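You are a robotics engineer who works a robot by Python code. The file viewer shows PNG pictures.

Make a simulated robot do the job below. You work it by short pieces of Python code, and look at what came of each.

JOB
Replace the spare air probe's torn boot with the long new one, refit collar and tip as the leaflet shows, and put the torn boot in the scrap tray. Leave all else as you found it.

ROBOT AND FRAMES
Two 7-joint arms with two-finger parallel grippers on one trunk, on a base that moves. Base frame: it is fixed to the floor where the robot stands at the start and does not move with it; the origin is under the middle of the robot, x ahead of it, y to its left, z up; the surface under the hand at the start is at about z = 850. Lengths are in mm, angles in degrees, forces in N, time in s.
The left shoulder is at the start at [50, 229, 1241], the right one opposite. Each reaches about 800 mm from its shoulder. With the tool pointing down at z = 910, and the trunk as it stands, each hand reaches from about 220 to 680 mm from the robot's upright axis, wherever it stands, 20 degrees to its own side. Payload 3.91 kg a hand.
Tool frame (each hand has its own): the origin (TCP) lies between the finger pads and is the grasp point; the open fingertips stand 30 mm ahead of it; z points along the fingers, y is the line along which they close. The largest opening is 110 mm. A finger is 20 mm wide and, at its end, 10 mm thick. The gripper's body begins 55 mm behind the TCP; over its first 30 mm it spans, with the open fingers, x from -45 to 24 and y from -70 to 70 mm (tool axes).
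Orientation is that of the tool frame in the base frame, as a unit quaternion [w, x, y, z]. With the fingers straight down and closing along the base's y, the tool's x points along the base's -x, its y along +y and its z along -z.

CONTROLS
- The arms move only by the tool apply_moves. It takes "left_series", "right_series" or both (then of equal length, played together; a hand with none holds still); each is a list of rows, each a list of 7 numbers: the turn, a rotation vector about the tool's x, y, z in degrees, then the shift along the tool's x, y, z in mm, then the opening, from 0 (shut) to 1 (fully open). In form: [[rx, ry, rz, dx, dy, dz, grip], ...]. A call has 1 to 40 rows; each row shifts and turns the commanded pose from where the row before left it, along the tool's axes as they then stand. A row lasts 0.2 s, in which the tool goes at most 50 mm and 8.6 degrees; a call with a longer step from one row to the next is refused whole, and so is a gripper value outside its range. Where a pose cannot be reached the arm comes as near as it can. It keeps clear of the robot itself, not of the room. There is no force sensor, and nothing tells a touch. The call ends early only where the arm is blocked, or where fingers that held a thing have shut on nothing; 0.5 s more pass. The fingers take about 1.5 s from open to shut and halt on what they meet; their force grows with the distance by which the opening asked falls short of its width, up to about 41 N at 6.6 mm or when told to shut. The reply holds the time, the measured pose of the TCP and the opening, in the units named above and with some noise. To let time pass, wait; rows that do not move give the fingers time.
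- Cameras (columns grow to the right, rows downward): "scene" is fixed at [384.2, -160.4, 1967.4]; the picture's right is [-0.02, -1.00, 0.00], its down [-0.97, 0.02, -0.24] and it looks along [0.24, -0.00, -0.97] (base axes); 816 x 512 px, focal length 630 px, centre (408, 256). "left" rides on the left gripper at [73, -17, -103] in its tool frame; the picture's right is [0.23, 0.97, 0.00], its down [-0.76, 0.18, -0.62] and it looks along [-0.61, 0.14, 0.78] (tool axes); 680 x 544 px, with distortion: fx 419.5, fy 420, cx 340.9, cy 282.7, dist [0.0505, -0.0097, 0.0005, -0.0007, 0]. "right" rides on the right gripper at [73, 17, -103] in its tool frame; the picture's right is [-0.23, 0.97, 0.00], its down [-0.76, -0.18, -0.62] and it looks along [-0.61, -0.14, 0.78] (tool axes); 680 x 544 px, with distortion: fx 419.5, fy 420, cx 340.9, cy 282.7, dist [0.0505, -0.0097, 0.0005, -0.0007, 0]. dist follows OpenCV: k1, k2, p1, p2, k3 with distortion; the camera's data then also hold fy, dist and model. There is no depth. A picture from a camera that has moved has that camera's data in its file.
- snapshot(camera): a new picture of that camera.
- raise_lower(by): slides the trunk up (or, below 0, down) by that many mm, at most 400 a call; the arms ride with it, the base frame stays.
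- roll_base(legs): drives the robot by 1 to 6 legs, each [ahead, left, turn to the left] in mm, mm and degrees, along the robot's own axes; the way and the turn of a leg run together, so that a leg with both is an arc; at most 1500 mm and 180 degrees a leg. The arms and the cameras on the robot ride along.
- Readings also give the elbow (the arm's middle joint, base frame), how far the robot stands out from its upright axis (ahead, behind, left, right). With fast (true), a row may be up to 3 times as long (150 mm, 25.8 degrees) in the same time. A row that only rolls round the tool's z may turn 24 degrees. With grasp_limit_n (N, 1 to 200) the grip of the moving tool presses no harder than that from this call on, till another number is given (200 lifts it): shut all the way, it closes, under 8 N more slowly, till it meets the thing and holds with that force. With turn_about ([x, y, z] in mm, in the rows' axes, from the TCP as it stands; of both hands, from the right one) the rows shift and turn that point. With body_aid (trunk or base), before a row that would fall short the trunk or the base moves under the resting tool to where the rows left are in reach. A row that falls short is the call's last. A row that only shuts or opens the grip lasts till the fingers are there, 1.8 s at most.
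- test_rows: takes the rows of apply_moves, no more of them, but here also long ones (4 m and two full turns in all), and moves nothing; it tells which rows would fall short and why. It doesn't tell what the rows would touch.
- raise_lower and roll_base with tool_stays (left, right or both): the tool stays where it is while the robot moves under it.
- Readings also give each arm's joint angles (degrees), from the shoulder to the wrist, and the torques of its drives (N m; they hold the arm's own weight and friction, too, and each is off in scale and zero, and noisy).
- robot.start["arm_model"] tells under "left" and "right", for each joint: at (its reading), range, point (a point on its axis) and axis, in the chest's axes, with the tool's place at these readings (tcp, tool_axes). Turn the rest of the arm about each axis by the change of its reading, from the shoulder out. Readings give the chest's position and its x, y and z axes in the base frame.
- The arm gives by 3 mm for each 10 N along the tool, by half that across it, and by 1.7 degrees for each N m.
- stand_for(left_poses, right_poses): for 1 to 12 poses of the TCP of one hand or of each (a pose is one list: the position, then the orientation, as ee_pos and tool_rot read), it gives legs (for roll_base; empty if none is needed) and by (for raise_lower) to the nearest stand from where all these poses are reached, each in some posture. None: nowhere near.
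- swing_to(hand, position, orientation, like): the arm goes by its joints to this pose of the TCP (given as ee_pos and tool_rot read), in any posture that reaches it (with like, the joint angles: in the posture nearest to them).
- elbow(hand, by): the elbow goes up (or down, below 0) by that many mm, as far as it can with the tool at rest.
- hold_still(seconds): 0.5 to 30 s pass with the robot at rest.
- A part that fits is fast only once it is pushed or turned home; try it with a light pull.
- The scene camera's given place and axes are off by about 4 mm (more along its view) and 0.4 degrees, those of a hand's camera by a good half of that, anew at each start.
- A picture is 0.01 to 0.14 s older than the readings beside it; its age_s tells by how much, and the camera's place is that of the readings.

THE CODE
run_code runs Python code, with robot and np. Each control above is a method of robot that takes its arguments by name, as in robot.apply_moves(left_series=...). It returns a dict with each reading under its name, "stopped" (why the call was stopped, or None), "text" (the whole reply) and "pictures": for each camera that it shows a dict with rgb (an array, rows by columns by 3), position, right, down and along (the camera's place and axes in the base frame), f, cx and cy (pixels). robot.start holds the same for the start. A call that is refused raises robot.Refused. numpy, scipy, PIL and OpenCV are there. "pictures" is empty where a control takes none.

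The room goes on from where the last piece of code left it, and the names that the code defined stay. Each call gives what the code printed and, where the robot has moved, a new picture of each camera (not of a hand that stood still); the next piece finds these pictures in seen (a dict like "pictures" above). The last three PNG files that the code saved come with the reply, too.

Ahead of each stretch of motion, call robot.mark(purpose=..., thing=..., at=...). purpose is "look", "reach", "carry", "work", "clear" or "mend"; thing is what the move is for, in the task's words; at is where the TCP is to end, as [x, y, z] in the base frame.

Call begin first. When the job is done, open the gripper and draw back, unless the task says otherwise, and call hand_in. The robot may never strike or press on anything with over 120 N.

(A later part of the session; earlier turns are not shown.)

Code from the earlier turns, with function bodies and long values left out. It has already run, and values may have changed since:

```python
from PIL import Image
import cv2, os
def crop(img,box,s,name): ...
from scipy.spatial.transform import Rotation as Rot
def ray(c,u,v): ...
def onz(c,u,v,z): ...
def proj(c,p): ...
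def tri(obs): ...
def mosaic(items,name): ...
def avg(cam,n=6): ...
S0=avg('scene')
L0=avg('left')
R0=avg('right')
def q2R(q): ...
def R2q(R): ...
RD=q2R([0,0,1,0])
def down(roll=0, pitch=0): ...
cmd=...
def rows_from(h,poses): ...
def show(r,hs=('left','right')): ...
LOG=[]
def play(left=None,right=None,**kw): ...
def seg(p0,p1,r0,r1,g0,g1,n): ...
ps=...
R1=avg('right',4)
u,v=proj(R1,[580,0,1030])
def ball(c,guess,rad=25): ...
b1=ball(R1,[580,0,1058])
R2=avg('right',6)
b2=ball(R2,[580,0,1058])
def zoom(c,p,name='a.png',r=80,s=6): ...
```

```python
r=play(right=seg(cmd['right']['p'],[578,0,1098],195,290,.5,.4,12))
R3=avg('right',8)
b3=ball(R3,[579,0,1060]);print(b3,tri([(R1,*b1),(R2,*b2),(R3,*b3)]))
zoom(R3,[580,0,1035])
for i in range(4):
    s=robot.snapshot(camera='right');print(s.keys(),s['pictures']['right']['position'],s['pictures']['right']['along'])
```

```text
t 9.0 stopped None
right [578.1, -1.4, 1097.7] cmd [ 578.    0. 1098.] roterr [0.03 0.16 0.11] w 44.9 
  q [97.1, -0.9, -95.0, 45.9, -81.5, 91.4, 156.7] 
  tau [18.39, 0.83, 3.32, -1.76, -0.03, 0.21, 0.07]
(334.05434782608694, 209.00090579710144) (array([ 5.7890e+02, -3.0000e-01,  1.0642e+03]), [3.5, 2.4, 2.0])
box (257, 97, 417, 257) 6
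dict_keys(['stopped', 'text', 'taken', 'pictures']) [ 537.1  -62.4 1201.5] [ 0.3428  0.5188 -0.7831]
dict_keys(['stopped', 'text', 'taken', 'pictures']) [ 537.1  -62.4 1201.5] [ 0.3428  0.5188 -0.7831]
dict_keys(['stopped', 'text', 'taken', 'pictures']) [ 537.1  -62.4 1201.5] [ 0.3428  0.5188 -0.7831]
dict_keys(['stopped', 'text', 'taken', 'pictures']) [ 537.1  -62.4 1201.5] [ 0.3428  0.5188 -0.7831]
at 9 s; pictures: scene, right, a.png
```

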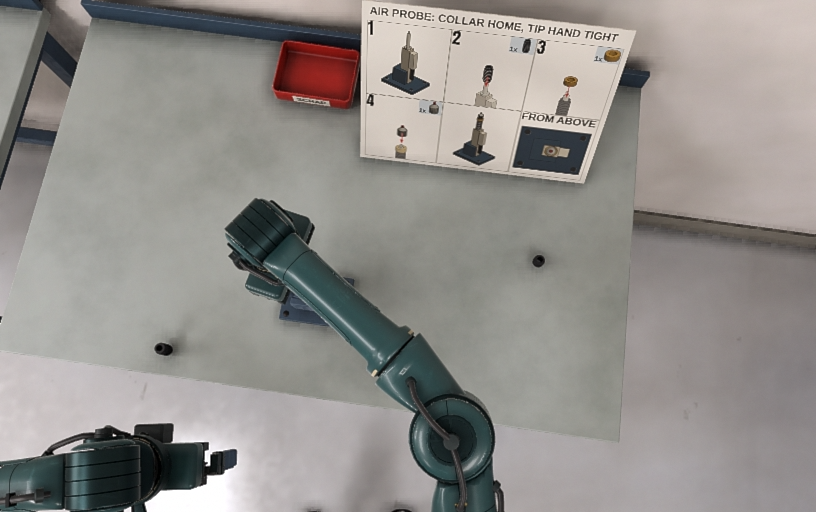

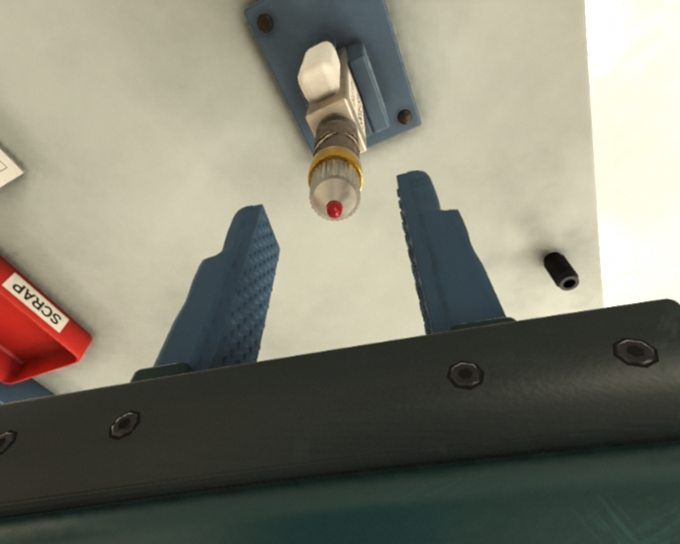

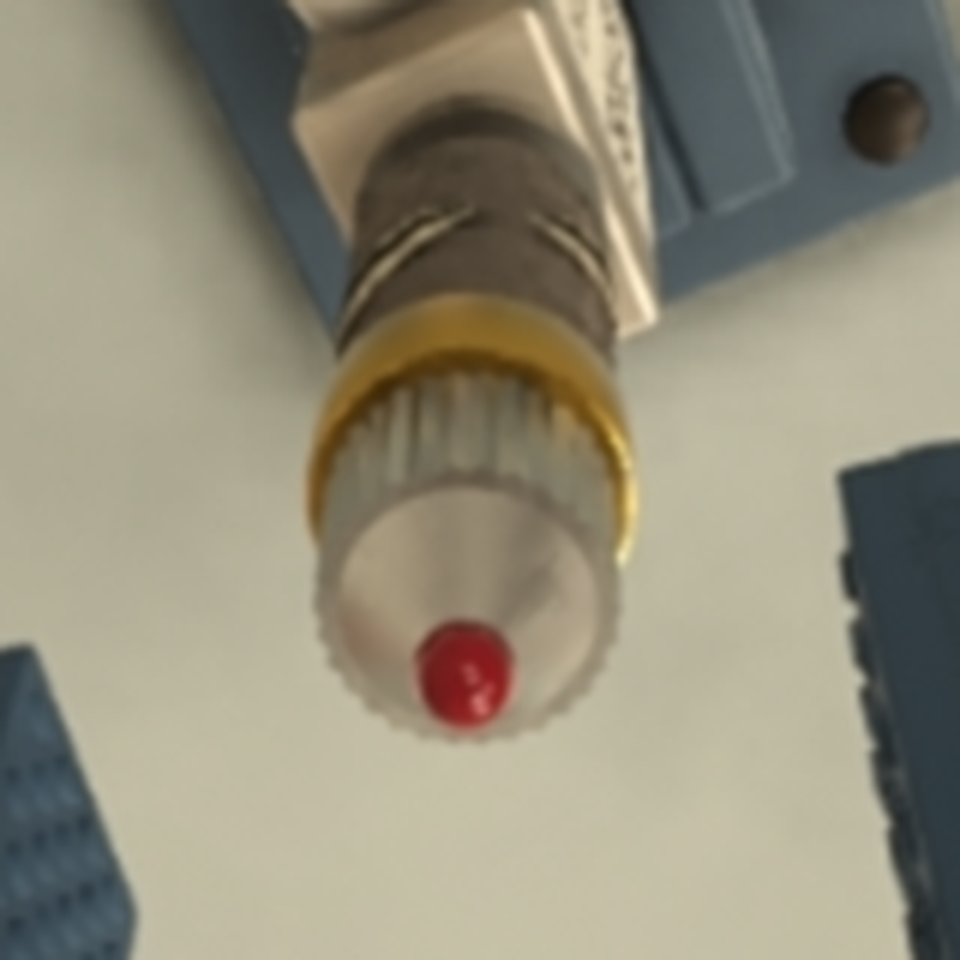

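```python
from scipy.optimize import least_squares
def screw(c,u,v,rad=11):
    im=c['rgb'].astype(float);x0,y0=max(int(round(u))-rad,0),max(int(round(v))-rad,0)
    w=im[y0:y0+2*rad+1,x0:x0+2*rad+1];w=cv2.resize(w,None,fx=4,fy=4,interpolation=cv2.INTER_CUBIC)
    m=((w[...,2]<1.17*w[...,0])&(w[...,2]<75)).astype(np.uint8)
    cs,_=cv2.findContours(m,cv2.RETR_EXTERNAL,cv2.CHAIN_APPROX_NONE)
    M=cv2.moments(cv2.convexHull(max(cs,key=cv2.contourArea)))
    return round(x0+(M['m10']/M['m00']+.5)/4-.5,2),round(y0+(M['m01']/M['m00']+.5)/4-.5,2)
pics={'S0':(S0,'scene'),'L0':(L0,'left'),'R0':(R0,'right'),'R1':(R1,'right'),'R2':(R2,'right'),'R3':(R3,'right')}
obs=[('S0','ball',296.0,273.7),('R1','ball',*b1),('R2','ball',*b2),('R3','ball',*b3),
('S0','NL',285.7,313.1),('S0','NR',339.6,320.6),('S0','FR',346,282.8),('S0','long',158.7,347.7),('L0','long',430.1,259.7),('S0','short',539.8,258.9),('R0','short',194,314.1)]
for n,k,u,v in [('L0','NL',239,252),('L0','FL',225,294),('R0','NL',566,176),('R0','NR',470,182),('R0','FR',462,237),('R1','FR',395,99),('R2','FL',265,43),('R2','NL',300,132),('R2','NR',412,92),('R3','FR',265,22),('R3','NL',404,116)]:
    s=screw(pics[n][0],u,v,7 if n in('L0','R0') else 10);print(n,k,s);obs.append((n,k,*s))
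mosaic([(R2['rgb'],(135,255,185,305),10),(R3['rgb'],(537,246,587,296),10)],'a.png')
mosaic([(R3['rgb'],(220,190,300,270),10),(R3['rgb'],(380,160,460,240),10)],'b.png')
Rt=q2R(r['right_tool_rot']);pt=np.array(r['right_ee_pos'])
print('cam in tool',Rt.inv().apply(R3['position']-pt))
for i,c in enumerate([R1,R2]):print(q2R(LOG[i]['right_tool_rot']).inv().apply(c['position']-np.array(LOG[i]['right_ee_pos'])))
for x in(10,-10):
    for y in(-22.4,22.4):print(x,y,proj(R3,pt+Rt.apply([x,y,30])))
```

```text
L0 NL (239.11, 252.75)
L0 FL (224.77, 293.95)
R0 NL (565.64, 176.14)
R0 NR (470.5, 182.42)
R0 FR (462.46, 237.25)
R1 FR (395.03, 98.96)
R2 FL (266.34, 42.53)
R2 NL (299.78, 131.55)
R2 NR (412.04, 92.14)
R3 FR (265.11, 22.1)
R3 NL (403.66, 116.18)
cam in tool [  71.66650758   17.47621868 -103.60952404]
[  72.75520014   17.40422504 -102.90210787]
[  74.81838748   16.83004324 -103.05628821]
10 -22.4 [270.65709072 198.879954  ]
10 22.4 [397.56674293 171.28476819]
-10 -22.4 [288.14166256 245.48882157]
-10 22.4 [405.48567034 222.09394243]
at 9 s; pictures: a.png, b.png
```

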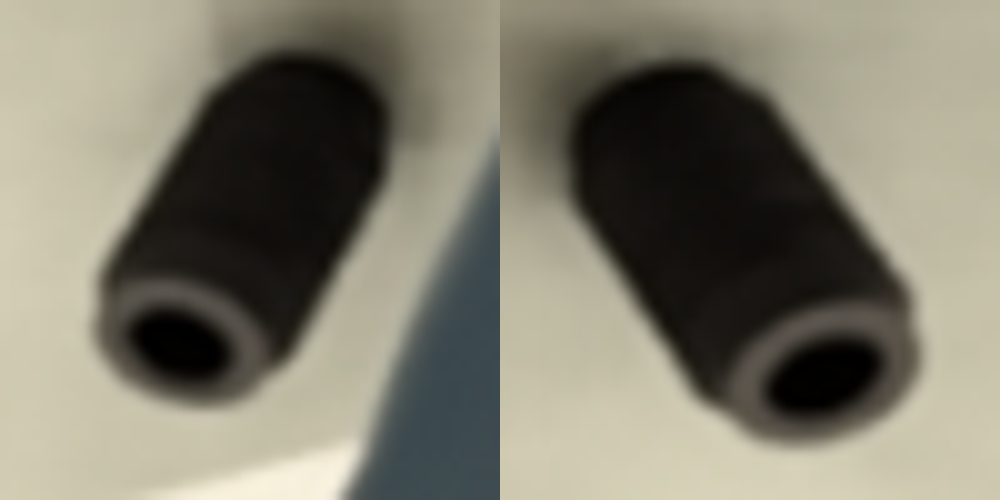

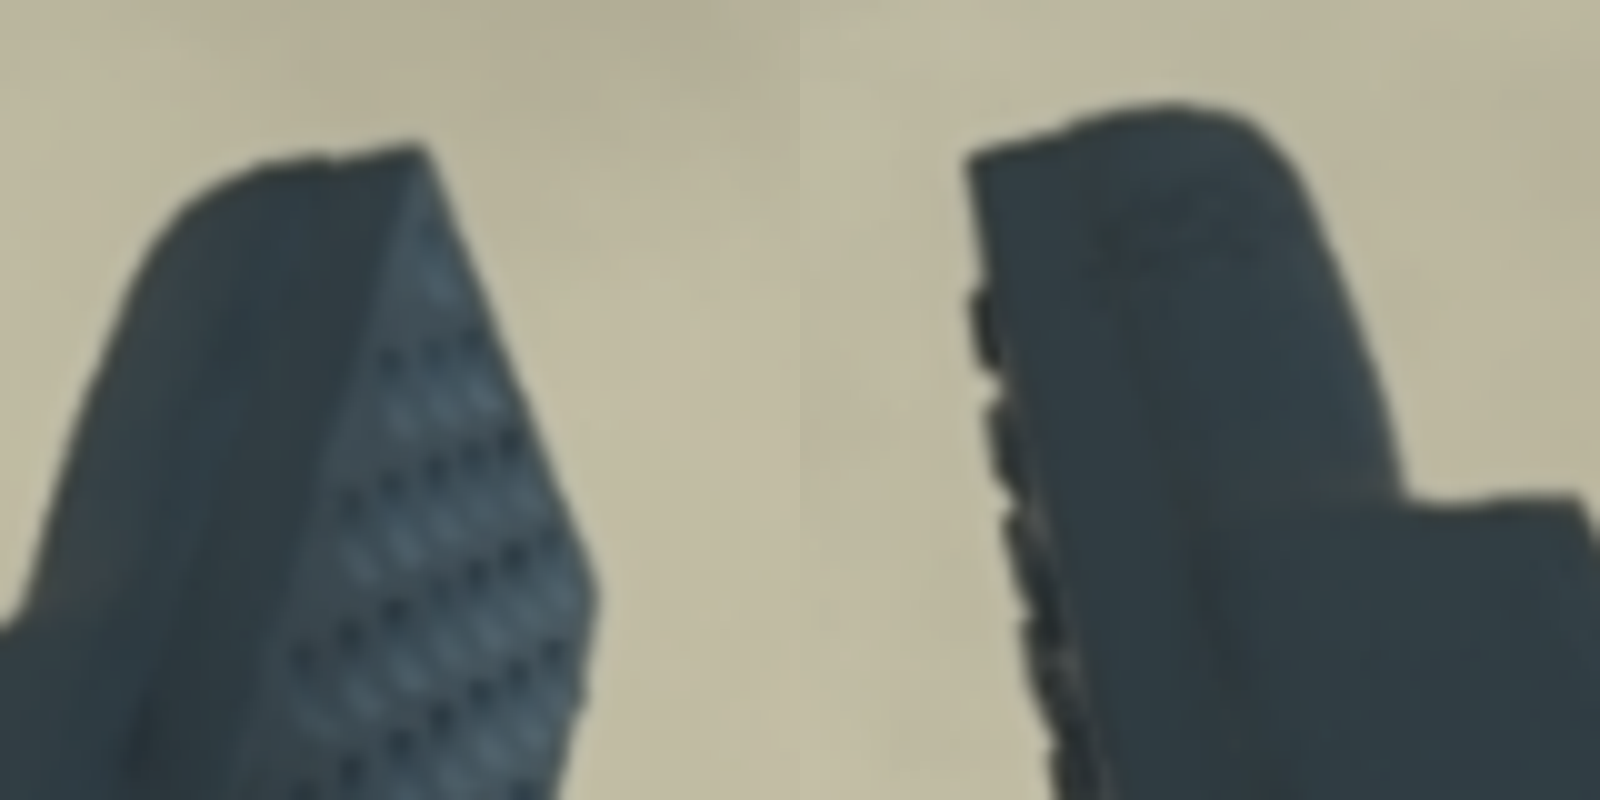

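```python
def camnom(h):
    s=1 if h=='right' else -1
    a=np.radians(13.2)*s;t=np.radians(38.55)
    right=np.array([-np.sin(a),np.cos(a),0]);along=np.array([-np.sin(t)*np.cos(a),-np.sin(t)*np.sin(a),np.cos(t)])
    return np.array([73,17.1*s,-103.]),np.stack([right,np.cross(along,right),along],1)
def tcp_of(c,h):
    p,M=camnom(h);R=Rot.from_matrix(np.stack([c['right'],c['down'],c['along']],1)@M.T)
    return c['position']-R.apply(p),R
for c,ro in((R0,0),(R1,100),(R2,195),(R3,290)):
    p,R=tcp_of(c,'right');print(p.round(2),np.degrees((down(ro).inv()*R).as_rotvec()).round(2))
p,R=tcp_of(L0,'left');print(p.round(2),np.degrees((down(0).inv()*R).as_rotvec()).round(2))
mosaic([(R0['rgb'],(155,215,215,275),10),(R0['rgb'],(480,140,540,200),10)],'a.png')
mosaic([(R1['rgb'],(210,205,270,265),10),(R1['rgb'],(410,155,470,215),10)],'b.png')
mosaic([(L0['rgb'],(160,145,220,215),10),(L0['rgb'],(465,215,525,275),10)],'c.png')
```

```text
[ 389.15 -149.82 1170.66] [-0.01  0.03  0.03]
[ 570.55   -9.08 1140.26] [ 0.18 -0.08  0.08]
[5.82180e+02 1.10000e-01 1.11986e+03] [-0.01  0.11  0.14]
[5.78330e+02 1.00000e-02 1.09837e+03] [0.1  0.12 0.09]
[ 329.75  125.52 1158.74] [-0.04 -0.02  0.05]
at 9 s; pictures: a.png, b.png, c.png
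```

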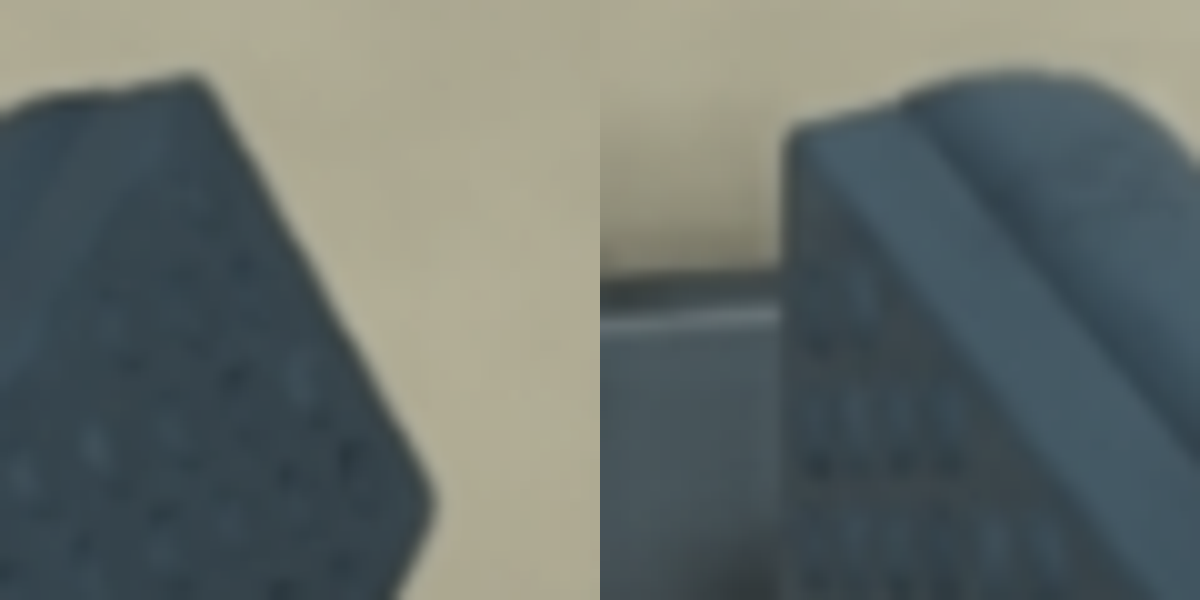

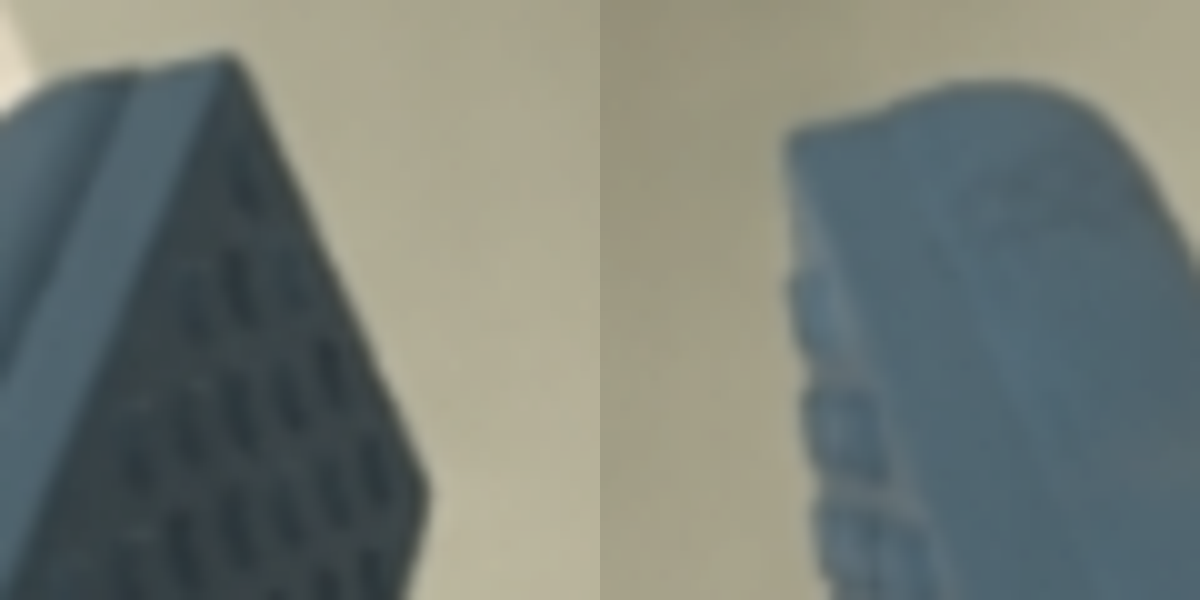

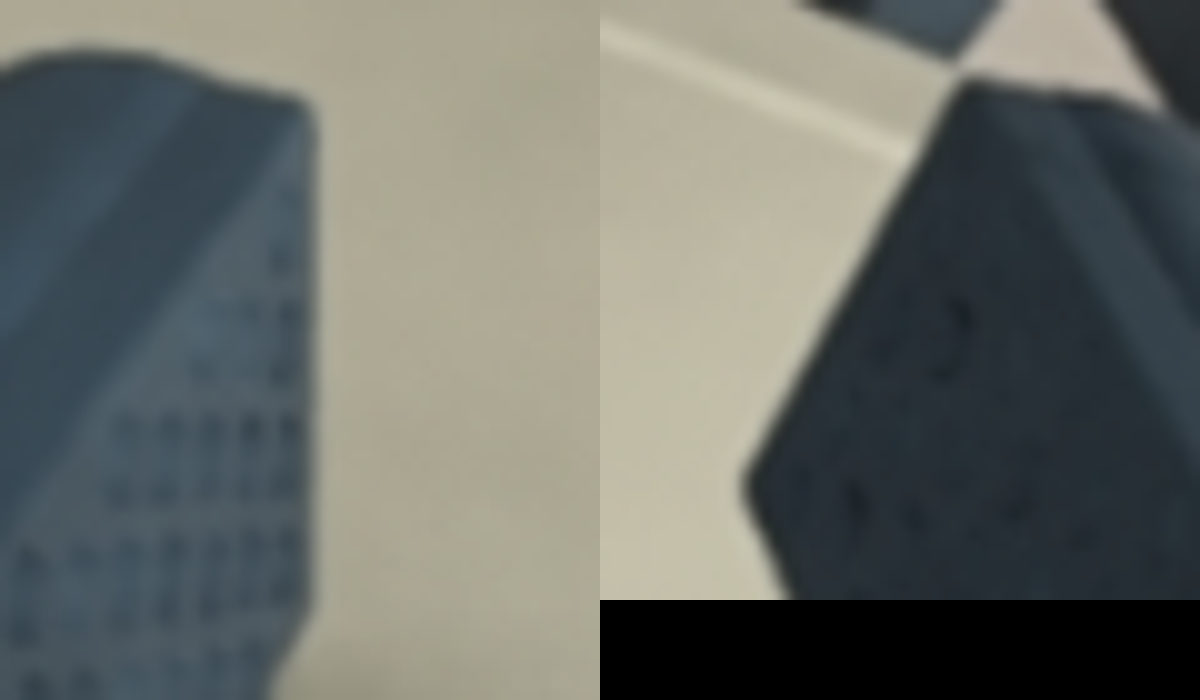

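```python
offR=np.array([.8,-.3,-.2]);cmd['right']['p']=cmd['right']['p']+offR
cmd['left'].update(p=np.array([329.6,124.7,1158.1]),R=down(0))
V={}
def addview(n,c,h,p=None):
    V[n]=dict(c=c,h=h,p=np.array(cmd[h]['p'] if p is None else p,float),R=tcp_of(c,h)[1])
addview('L0',L0,'left');addview('R0',R0,'right',[388.7,-149.8,1172.4])
addview('R1',R1,'right',offR+[570,-8,1140]);addview('R2',R2,'right',offR+[579.4,0,1120]);addview('R3',R3,'right')
obs+=[('R2','long',152.5,288.5),('R3','long',569,283)]
obs=[o for o in obs if o[:2]!=('R2','FL')]+[('R2','FL',265.3,43.2)]
fobs=[('right',110,1,-1,174.5,221.5),('right',110,-1,-1,198.5,264.7),('right',110,1,1,497.8,152.1),
('right',66.2,1,-1,233.3,209.4),('right',66.2,-1,-1,252.9,253.2),('right',66.2,1,1,427.8,167.6),
('right',44.5,1,-1,261.8,203.5),('right',44.5,-1,-1,279.5,248),('right',44.5,1,1,396,174.9),
('left',110,1,-1,191.2,154.3),('left',110,-1,-1,190.9,205.5),('left',110,1,1,500.8,221.8),('left',110,-1,1,478.3,263.3)]
def mkcam(c,h,p,R,d):
    p0,M=camnom(h);M=Rot.from_rotvec(np.radians(d[3:])).as_matrix()@M;W=R.as_matrix()@M
    o=dict(c);o.update(position=p+R.apply(p0+d[:3]),right=W[:,0],down=W[:,1],along=W[:,2]);return o
PT={'ball':[579,0,1062],'NL':[557,55,858],'NR':[538,-44,858],'FR':[606,-55,858],'FL':[622,44,858],'long':[493,262,888],'short':[640,-404,868]}
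CAL={};C={}
def bundle(verbose=True):
    pk=list(PT);vk=list(V)
    def unpack(x):
        cal={'right':x[:6],'left':x[6:12]};s=x[12:18];e,hw=x[18:20]
        pts={k:x[20+3*i:23+3*i] for i,k in enumerate(pk)};o=20+3*len(pk)
        cams={}
        for i,k in enumerate(vk):
            d=x[o+6*i:o+6*i+6];v=V[k]
            cams[k]=mkcam(v['c'],v['h'],v['p']+d[:3],v['R']*Rot.from_rotvec(np.radians(d[3:])),cal[v['h']])
        Q=Rot.from_rotvec(np.radians(s[3:]));sc=dict(S0);sc.update(position=S0['position']+s[:3],**{k:Q.apply(S0[k]) for k in('right','down','along')});cams['S0']=sc
        return cal,s,e,hw,pts,cams,x[o:].reshape(-1,6)
    def res(x):
        cal,s,e,hw,pts,cams,dv=unpack(x);r=[]
        for n,k,u,v in obs:r+=list((proj(cams[n],pts[k])-[u,v])/.5)
        for h,w,sx,sy,u,v in fobs:r+=list((proj(mkcam(R0,h,np.zeros(3),Rot.identity(),cal[h]),[sx*(10+hw),sy*(w/2+.7+e),30])-[u,v])/1.)
        for h in cal:r+=list(cal[h]/[2.5,2.5,2.5,.25,.25,.25])
        r+=list(s/[4,4,6,.4,.4,.4])+[e/.5,hw/.7]+list((dv/[.5,.5,.4,.05,.05,.05]).ravel())
        zs=np.array([pts[k][2] for k in('NL','NR','FR','FL')]);r+=list((zs-zs.mean())/.1)
        return np.array(r)
    x0=np.concatenate([np.zeros(20),np.ravel([PT[k] for k in pk]),np.zeros(6*len(vk))])
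    S=least_squares(res,x0);cal,s,e,hw,pts,cams,dv=unpack(S.x)
    sd=np.sqrt(np.diag(np.linalg.inv(S.jac.T@S.jac)))
    CAL.update(cal);C.update(cams);PT.update(pts)
    print('cost',S.cost,'n',len(S.fun)-len(x0));print({k:v.round(2) for k,v in cal.items()},sd[:12].round(2),s.round(2),e,hw)
    for i,k in enumerate(pk):print(k,pts[k].round(2),sd[20+3*i:23+3*i].round(2))
    if verbose:
        print(dict(zip(vk,dv.round(2).tolist())));print([(o[0],o[1],(S.fun[2*i:2*i+2]*.5).round(1).tolist()) for i,o in enumerate(obs) if abs(S.fun[2*i:2*i+2]).max()>1.2])
        print(S.fun[2*len(obs):2*len(obs)+2*len(fobs)].round(1))
bundle()
```

```text
cost 8.335841091779372 n 57
{'right': array([-2.07,  2.16,  1.8 ,  0.11,  0.05, -0.12]), 'left': array([ 1.03, -2.64, -3.39,  0.09, -0.04,  0.02])} [0.6  0.26 0.63 0.06 0.13 0.11 0.58 0.47 0.69 0.14 0.15 0.12] [-0.94  0.25 -3.2   0.04  0.05 -0.28] 0.22644707509323722 -0.3766855680035547
ball [ 578.07   -1.18 1065.81] [0.31 0.31 0.65]
NL [552.63  52.05 861.45] [0.41 0.47 1.57]
NR [536.6  -43.06 861.47] [0.44 0.42 1.57]
FR [603.25 -54.13 861.47] [0.44 0.41 1.58]
FL [619.56  40.51 861.46] [0.56 0.57 1.58]
long [494.25 260.83 888.44] [0.65 1.02 1.57]
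short [ 636.45 -400.46  871.83] [2.08 2.03 3.43]
{'L0': [-0.02, -0.04, 0.05, 0.0, -0.0, -0.0], 'R0': [-0.05, -0.01, -0.01, -0.0, 0.0, -0.0], 'R1': [0.28, -0.27, 0.06, -0.01, 0.0, -0.0], 'R2': [0.01, 0.33, 0.04, 0.01, -0.02, -0.01], 'R3': [-0.2, -0.02, -0.12, 0.01, 0.01, 0.01]}
[]
[ 0.2 -0.  -0.1 -0.4  0.   0.  -0.4 -0.  -0.4  0.6  0.4 -0.1  0.6 -0.3
  0.5  0.4 -0.9 -0.2 -0.1  0.2 -0.1 -0.2  0.1  0.2  0.1 -0.2]
at 9 s; pictures: none, as the robot has not moved
```

```python
AX=PT['ball'][:2].copy()
def fitcirc(c,pix,ax=None,z0=1050,r0=10,r=None):
    ax=AX if ax is None else ax
    f=lambda x:[np.linalg.norm(onz(c,u,v,x[0])[:2]-ax)-(x[1] if r is None else r) for u,v in pix]+[1e-3*(x[1]-r0)]
    return least_squares(f,[z0,r0]).x.round(2)
def zp(box,s,L):return [(box[0]+x/s-.5,box[1]+y/s-.5) for x,y in L]
B=(257,97)
print('tip rim',fitcirc(C['R3'],zp(B,6,[(468,470),(467,742),(316,605),(620,605)])))
def overlay(c,circs,center,name='a.png',r=60,s=8,ret=False):
    u,v=proj(c,center);x0,y0=int(u)-r,int(v)-r
    im=Image.fromarray(c['rgb']).crop((x0,y0,x0+2*r,y0+2*r)).resize((2*r*s,2*r*s),Image.BICUBIC);im=np.array(im)
    for (x,y,z,rad) in circs:
        for a in np.arange(0,360,10):
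            q=proj(c,[x+rad*np.cos(np.radians(a)),y+rad*np.sin(np.radians(a)),z])
            cv2.circle(im,(int((q[0]+.5-x0)*s),int((q[1]+.5-y0)*s)),1,(0,255,255),-1)
    print('box',x0,y0,s)
    if ret:return im
    Image.fromarray(im).save(name)
print('tip bottom',fitcirc(C['R3'],zp(B,6,[(470,372)]),r=10,z0=1045))
print('collar top',fitcirc(C['R3'],zp(B,6,[(470,350),(307,495),(638,495)]),z0=1045))
print('collar bottom',fitcirc(C['R3'],zp(B,6,[(472,293)]),r=12,z0=1035))
print('boot thick bottom',fitcirc(C['R3'],zp(B,6,[(475,137)]),r=11,z0=1005))
print('boot bottom',fitcirc(C['R3'],zp(B,6,[(476,105)]),r=9.5,z0=1000))
print('body corner FR',tri([(C['R3'],*zp(B,6,[(298,112)])[0]),(C['R2'],*zp((263,79),6,[(578,98)])[0])]))
print('body corner NR',tri([(C['R3'],*zp(B,6,[(530,10)])[0]),(C['R2'],*zp((263,79),6,[(645,330)])[0])]))
print('body corner FL',tri([(C['R1'],*zp((271,20),6,[(297,300)])[0]),(C['R2'],*zp((263,79),6,[(287,210)])[0])]))
```

```text
tip rim [1057.72    9.28]
tip bottom [1044.97   10.  ]
collar top [1043.74   10.93]
collar bottom [1036.89   10.  ]
boot thick bottom [1002.26   10.  ]
boot bottom [989.5  10. ]
body corner FR (array([586. , -16.2, 987.4]), [0.0, 0.0])
body corner NR (array([565.8, -12.8, 988.9]), [0.0, 0.0])
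body corner FL (array([576.6,  12.7, 968.9]), [9.1, 9.1])
at 9 s; pictures: none, as the robot has not moved
```

```python
robot.mark(purpose='reach',thing='tip',at=[*AX,1076])
ps=seg(cmd['right']['p'],[*AX,1076],290,296,.4,.3,3)
ps+=[(ps[-1][0],ps[-1][1],0.0)]
r=play(right=ps)
def view(h,n=4):
    c=avg(h,n);p,R=tcp_of(c,h);print(h,'cam-derived tcp',p.round(1))
    return mkcam(c,h,cmd[h]['p'],R,CAL[h])
R4=view('right')
overlay(R4,[(*AX,1057.7,9.3),(*AX,1043.7,11),(*AX,1034.3,11)],[*AX,1045])
```

```text
t 10.7 stopped None
right [577.8, -1.2, 1076.1] cmd [ 578.1   -1.2 1076. ] roterr [0.1  0.06 0.15] w 17.3 
  q [95.2, -0.6, -96.0, 46.6, -82.2, 89.3, 163.0] 
  tau [18.29, 1.39, 3.23, -1.3, -0.13, 0.42, 0.11]
right cam-derived tcp [ 5.7930e+02 -6.0000e-01  1.0757e+03]
box 274 152 8
at 11 s; pictures: scene, right, a.png
```

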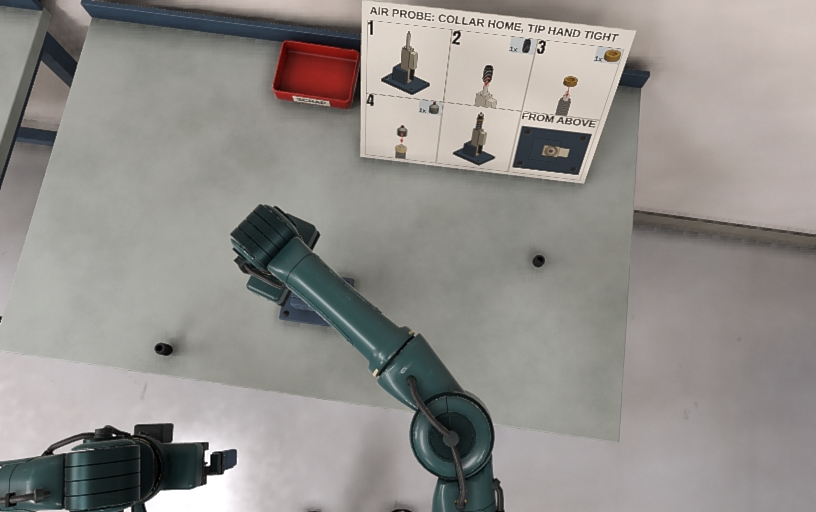

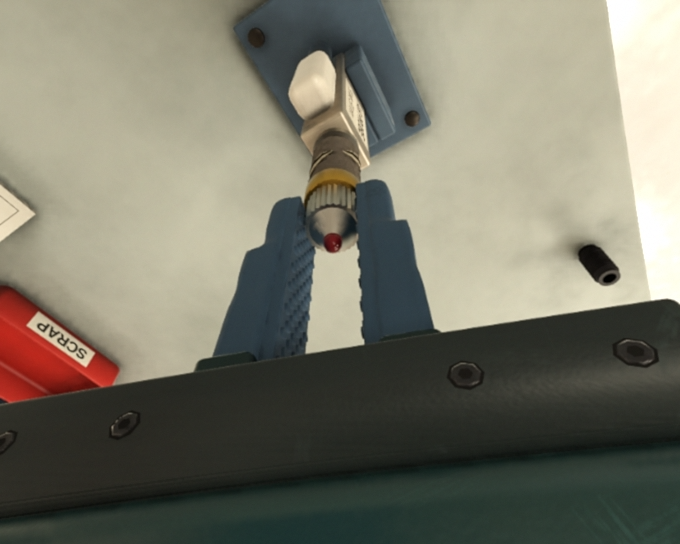

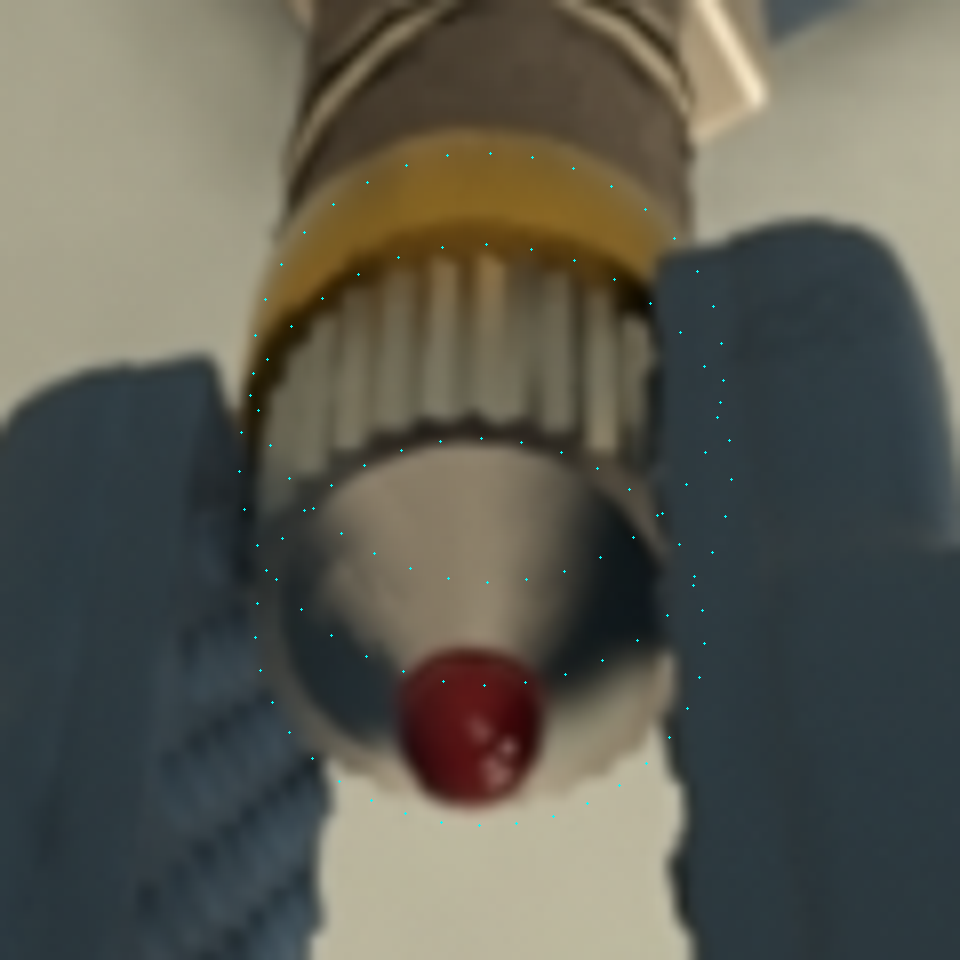

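```python
R4raw=avg('right',2);R4p=cmd['right']['p'].copy()
b4=ball(R4,PT['ball']);print(b4)
robot.mark(purpose='work',thing='tip',at=[*AX,1078])
r=play(right=seg([*AX,1076],[*AX,1076],296,227,0,0,3))
R5=view('right');R5raw=avg('right',2);R5p=cmd['right']['p'].copy();b5=ball(R5,PT['ball']);print(b5)
overlay(R5,[(*AX,1057.7,9.3),(*AX,1043.7,11),(*AX,1034.3,11)],[*AX,1045])
```

```text
(332.7004115226338, 241.7835390946502)
t 12.0 stopped None
right [577.3, 0.2, 1076.7] cmd [ 578.1   -1.2 1076. ] roterr [ 0.06 -0.15 -0.23] w 18.0 
  q [94.5, -0.2, -94.2, 47.2, -83.8, 89.9, 94.0] 
  tau [18.52, 1.79, 3.49, -1.81, -0.67, -0.15, 0.04]
right cam-derived tcp [ 578.2   -2.4 1076.4]
(331.8994974874372, 241.99664991624792)
box 274 152 8
at 12 s; pictures: scene, right, a.png
```

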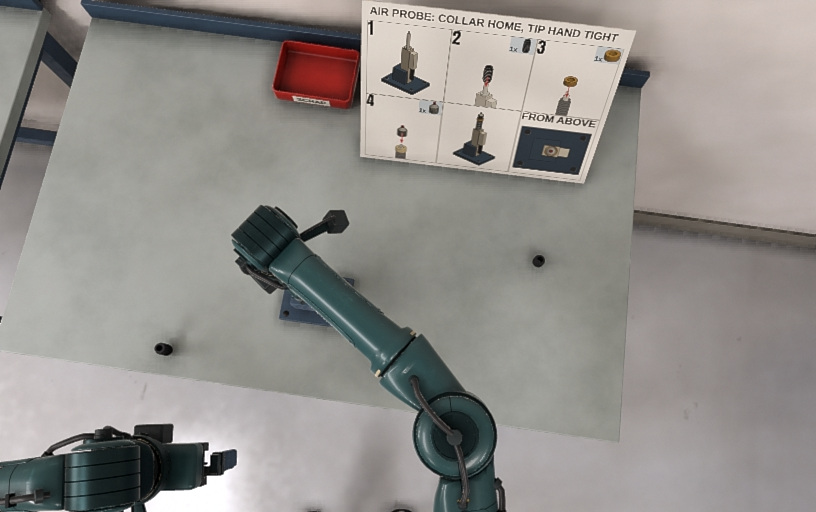

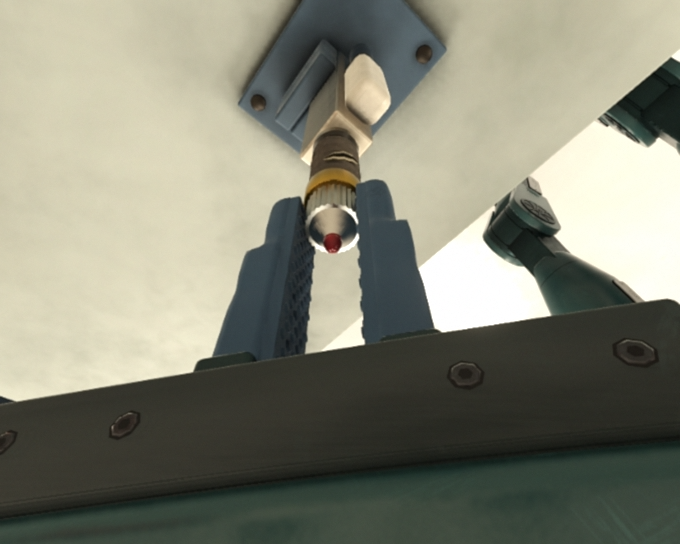

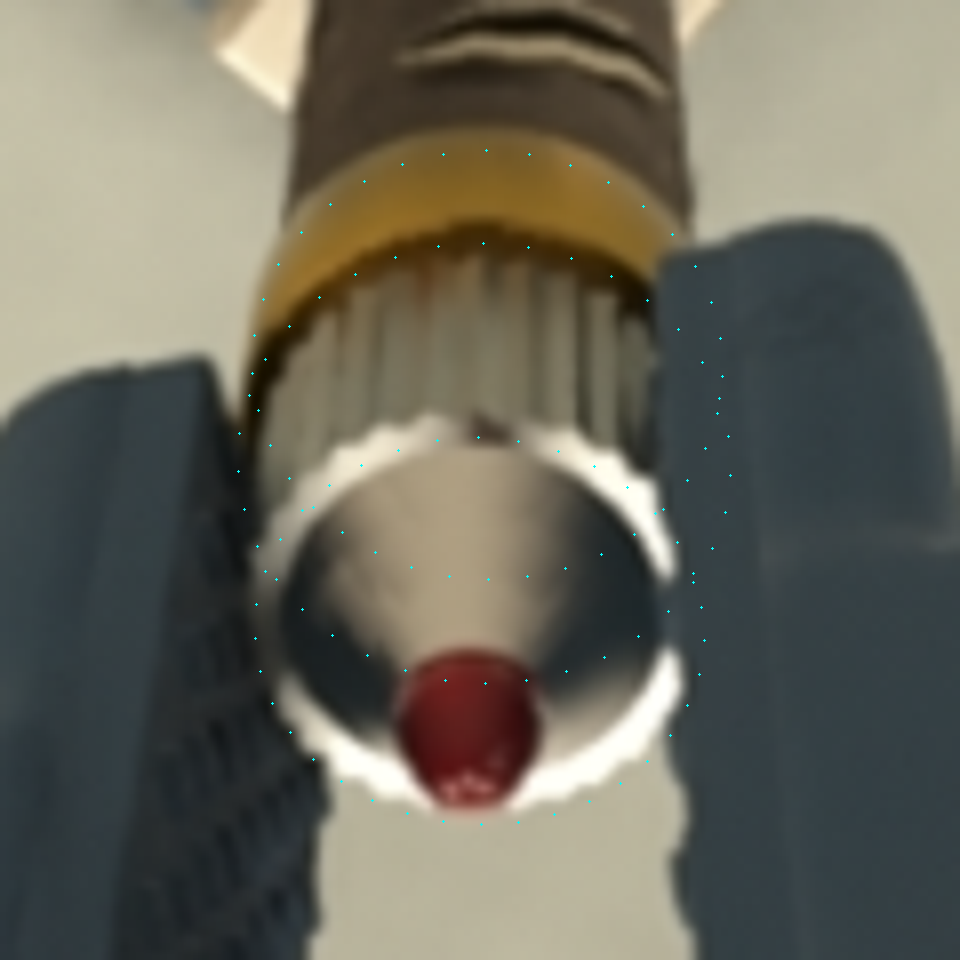

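```python
try:
    r=play(right=seg([*AX,1076],[*AX,1078],227,-35,0,0,11))
except robot.Refused as e:
    print('refused',e)
R6=view('right');R6raw=avg('right',2);R6p=cmd['right']['p'].copy();b6=ball(R6,PT['ball']);print(b6)
overlay(R6,[(*AX,1057.7,9.3),(*AX,1043.7,11),(*AX,1034.3,11)],[*AX,1047])
```

```text
t 14.5 stopped None
right [577.9, 0.1, 1076.8] cmd [ 578.1   -1.2 1078. ] roterr [0.   0.   0.09] w 18.0 
  q [92.9, -0.2, -90.3, 47.2, -87.8, 91.7, -167.5] 
  tau [20.19, 0.51, 4.29, -0.38, 0.11, 0.69, 0.13]
right cam-derived tcp [ 5.7820e+02 -1.0000e+00  1.0758e+03]
(332.37340153452686, 241.71696504688833)
box 274 152 8
at 15 s; pictures: scene, right, a.png
```

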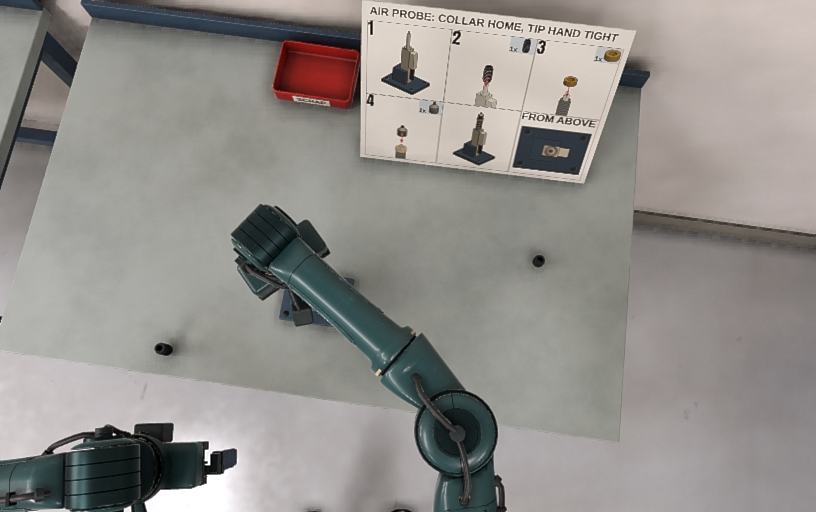

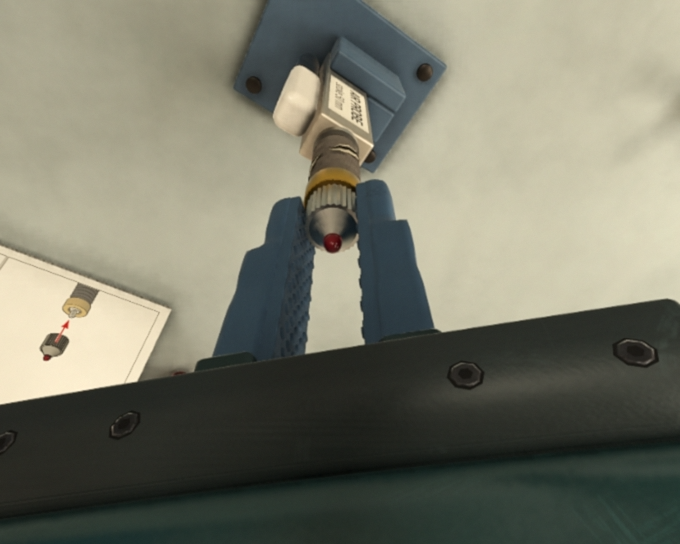

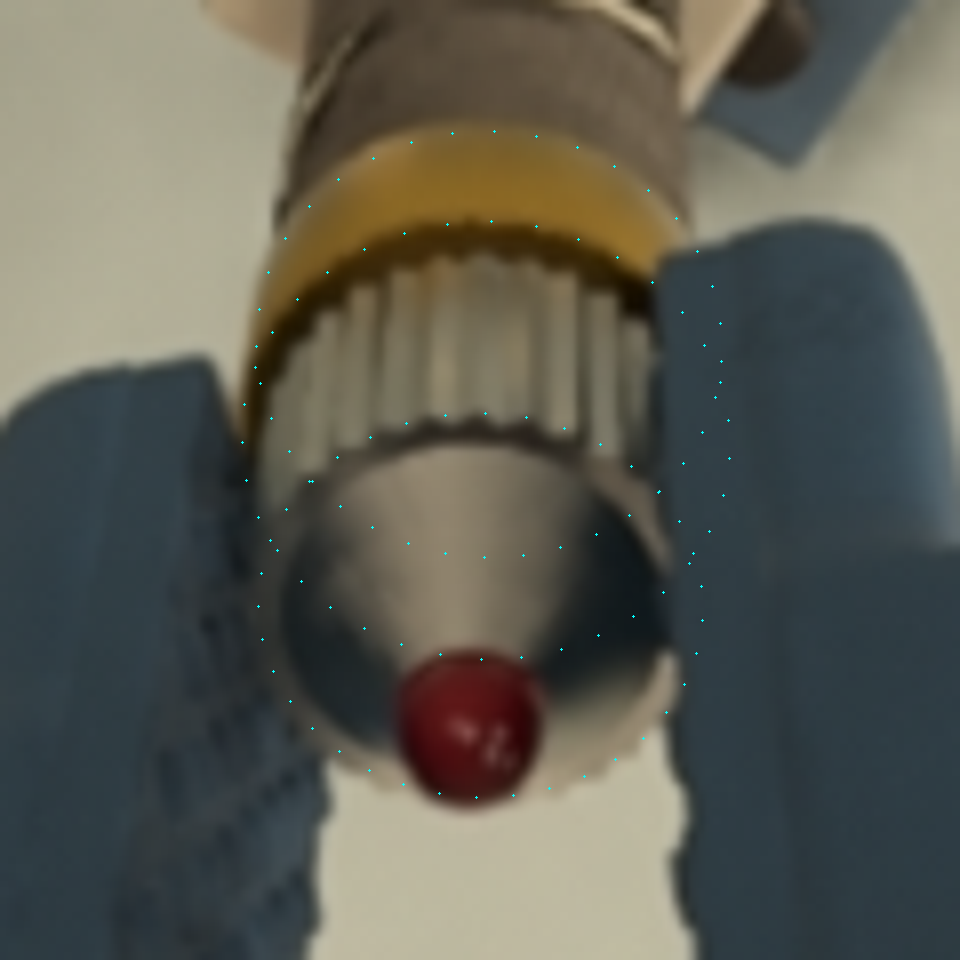

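```python
robot.mark(purpose='work',thing='tip',at=[*AX,1076.6])
p=[*AX,1076.6]
ps=[(p,down(-35),0),(p,down(-35),.27)]+seg(p,p,-35,296,.27,.27,14)
r=play(right=ps)
R7=view('right');R7raw=avg('right',4);b7=ball(R7,PT['ball']);print(b7,onz(R7,*b7,1066.45))
overlay(R7,[(*AX,1058.35,9.3),(*AX,1043.7,11),(*AX,1034.3,11)],[*AX,1047])
for n,c in(('R4',R4),('R5',R5),('R6',R6),('R7',R7)):
    for k in('NL','NR','FR','FL'):
        u,v=proj(c,PT[k])
        if v>12:
            try:print(n,k,(round(u,1),round(v,1)),screw(c,u,v,12))
            except Exception as e:print(n,k,'x')
```

```text
t 18.3 stopped None
right [577.6, -0.3, 1077.2] cmd [ 578.1   -1.2 1076.6] roterr [0.04 0.16 0.15] w 29.7 
  q [95.5, -0.5, -96.6, 46.7, -81.6, 89.1, 163.0] 
  tau [17.79, 0.15, 3.48, -1.56, 0.0, 0.23, 0.08]
right cam-derived tcp [ 579.    -2.2 1077.1]
(334.10411985018726, 243.25543071161047) [ 577.38530777   -1.5165069  1066.45      ]
box 274 154 8
R4 NL (np.float64(411.5), np.float64(119.5)) (410.85, 117.81)
R4 FR (np.float64(256.7), np.float64(38.5)) (257.07, 39.19)
R4 FL (np.float64(331.1), np.float64(163.7)) (331.0, 164.0)
R5 NL (np.float64(332.1), np.float64(163.2)) (331.95, 163.05)
R5 NR (np.float64(423.4), np.float64(55.2)) (423.26, 53.24)
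R5 FL (np.float64(258.3), np.float64(103.5)) (258.52, 101.15)
R6 NL (np.float64(424.1), np.float64(73.1)) (423.43, 72.38)
R6 FR (np.float64(254.5), np.float64(84.7)) (255.13, 85.13)
R6 FL (np.float64(368.5), np.float64(155.8)) (370.17, 156.72)
R7 NL (np.float64(411.8), np.float64(118.8)) (411.5, 118.0)
R7 FR (np.float64(257.2), np.float64(37.6)) (257.09, 38.17)
R7 FL (np.float64(331.4), np.float64(162.9)) (331.0, 163.0)
at 18 s; pictures: scene, right, a.png
```

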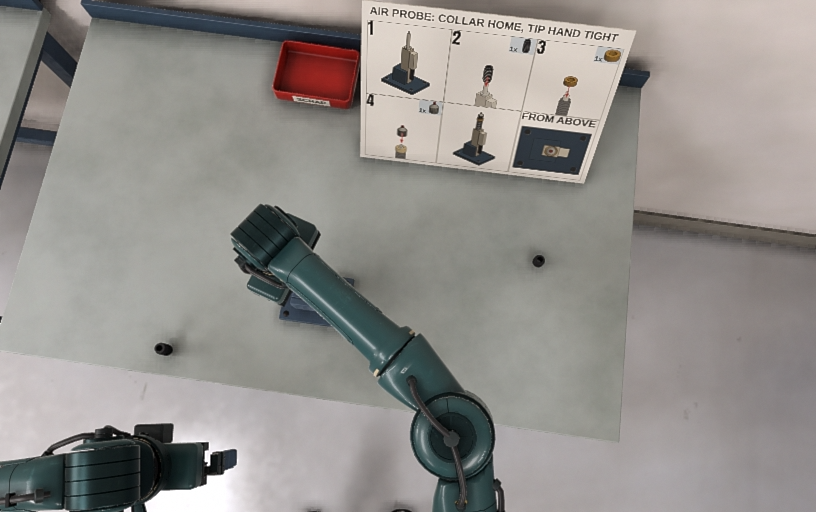

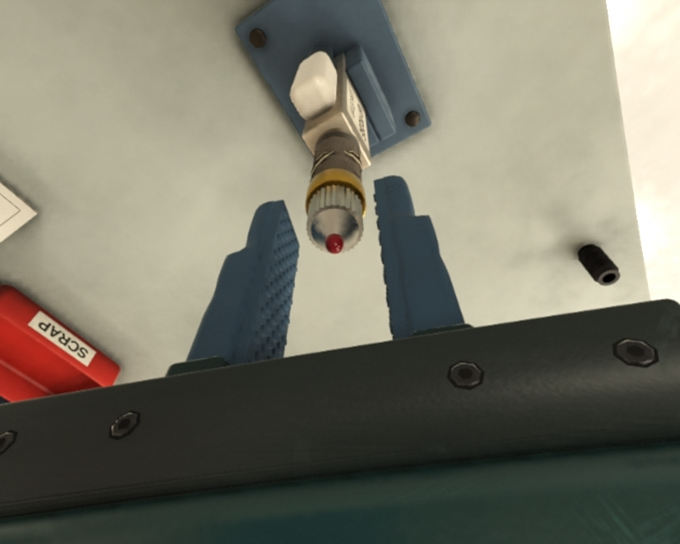

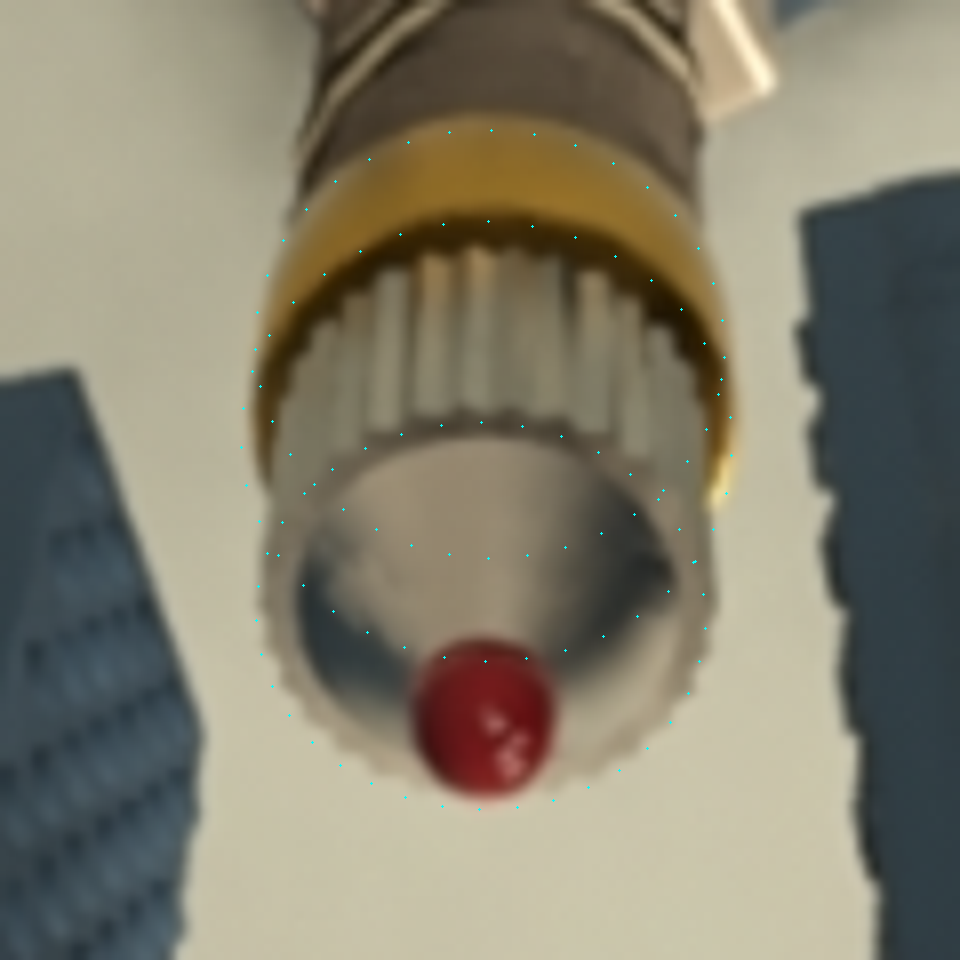

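```python
AR=AX+[-.4,-.2]
p=[*AR,1076.3]
ps=[(p,down(296),.27),(p,down(296),0)]+seg(p,[*AR,1079],296,-35,0,0,14)
r=play(right=ps)
R8=view('right');print(ball(R8,PT['ball']))
overlay(R8,[(*AX,1043.7,11),(*AX,1034.3,11)],[*AX,1048])
```

```text
t 22.3 stopped None
right [576.7, -1.0, 1076.5] cmd [ 577.7   -1.4 1079. ] roterr [-0.03  0.11  0.09] w 17.7 
  q [93.0, -0.1, -90.4, 47.2, -87.6, 91.8, -167.6] 
  tau [21.52, 0.29, 4.94, -1.34, -0.17, 0.14, 0.07]
right cam-derived tcp [ 578.7   -2.  1077. ]
(332.95384615384614, 244.84444444444443)
box 274 153 8
at 22 s; pictures: scene, right, a.png
```

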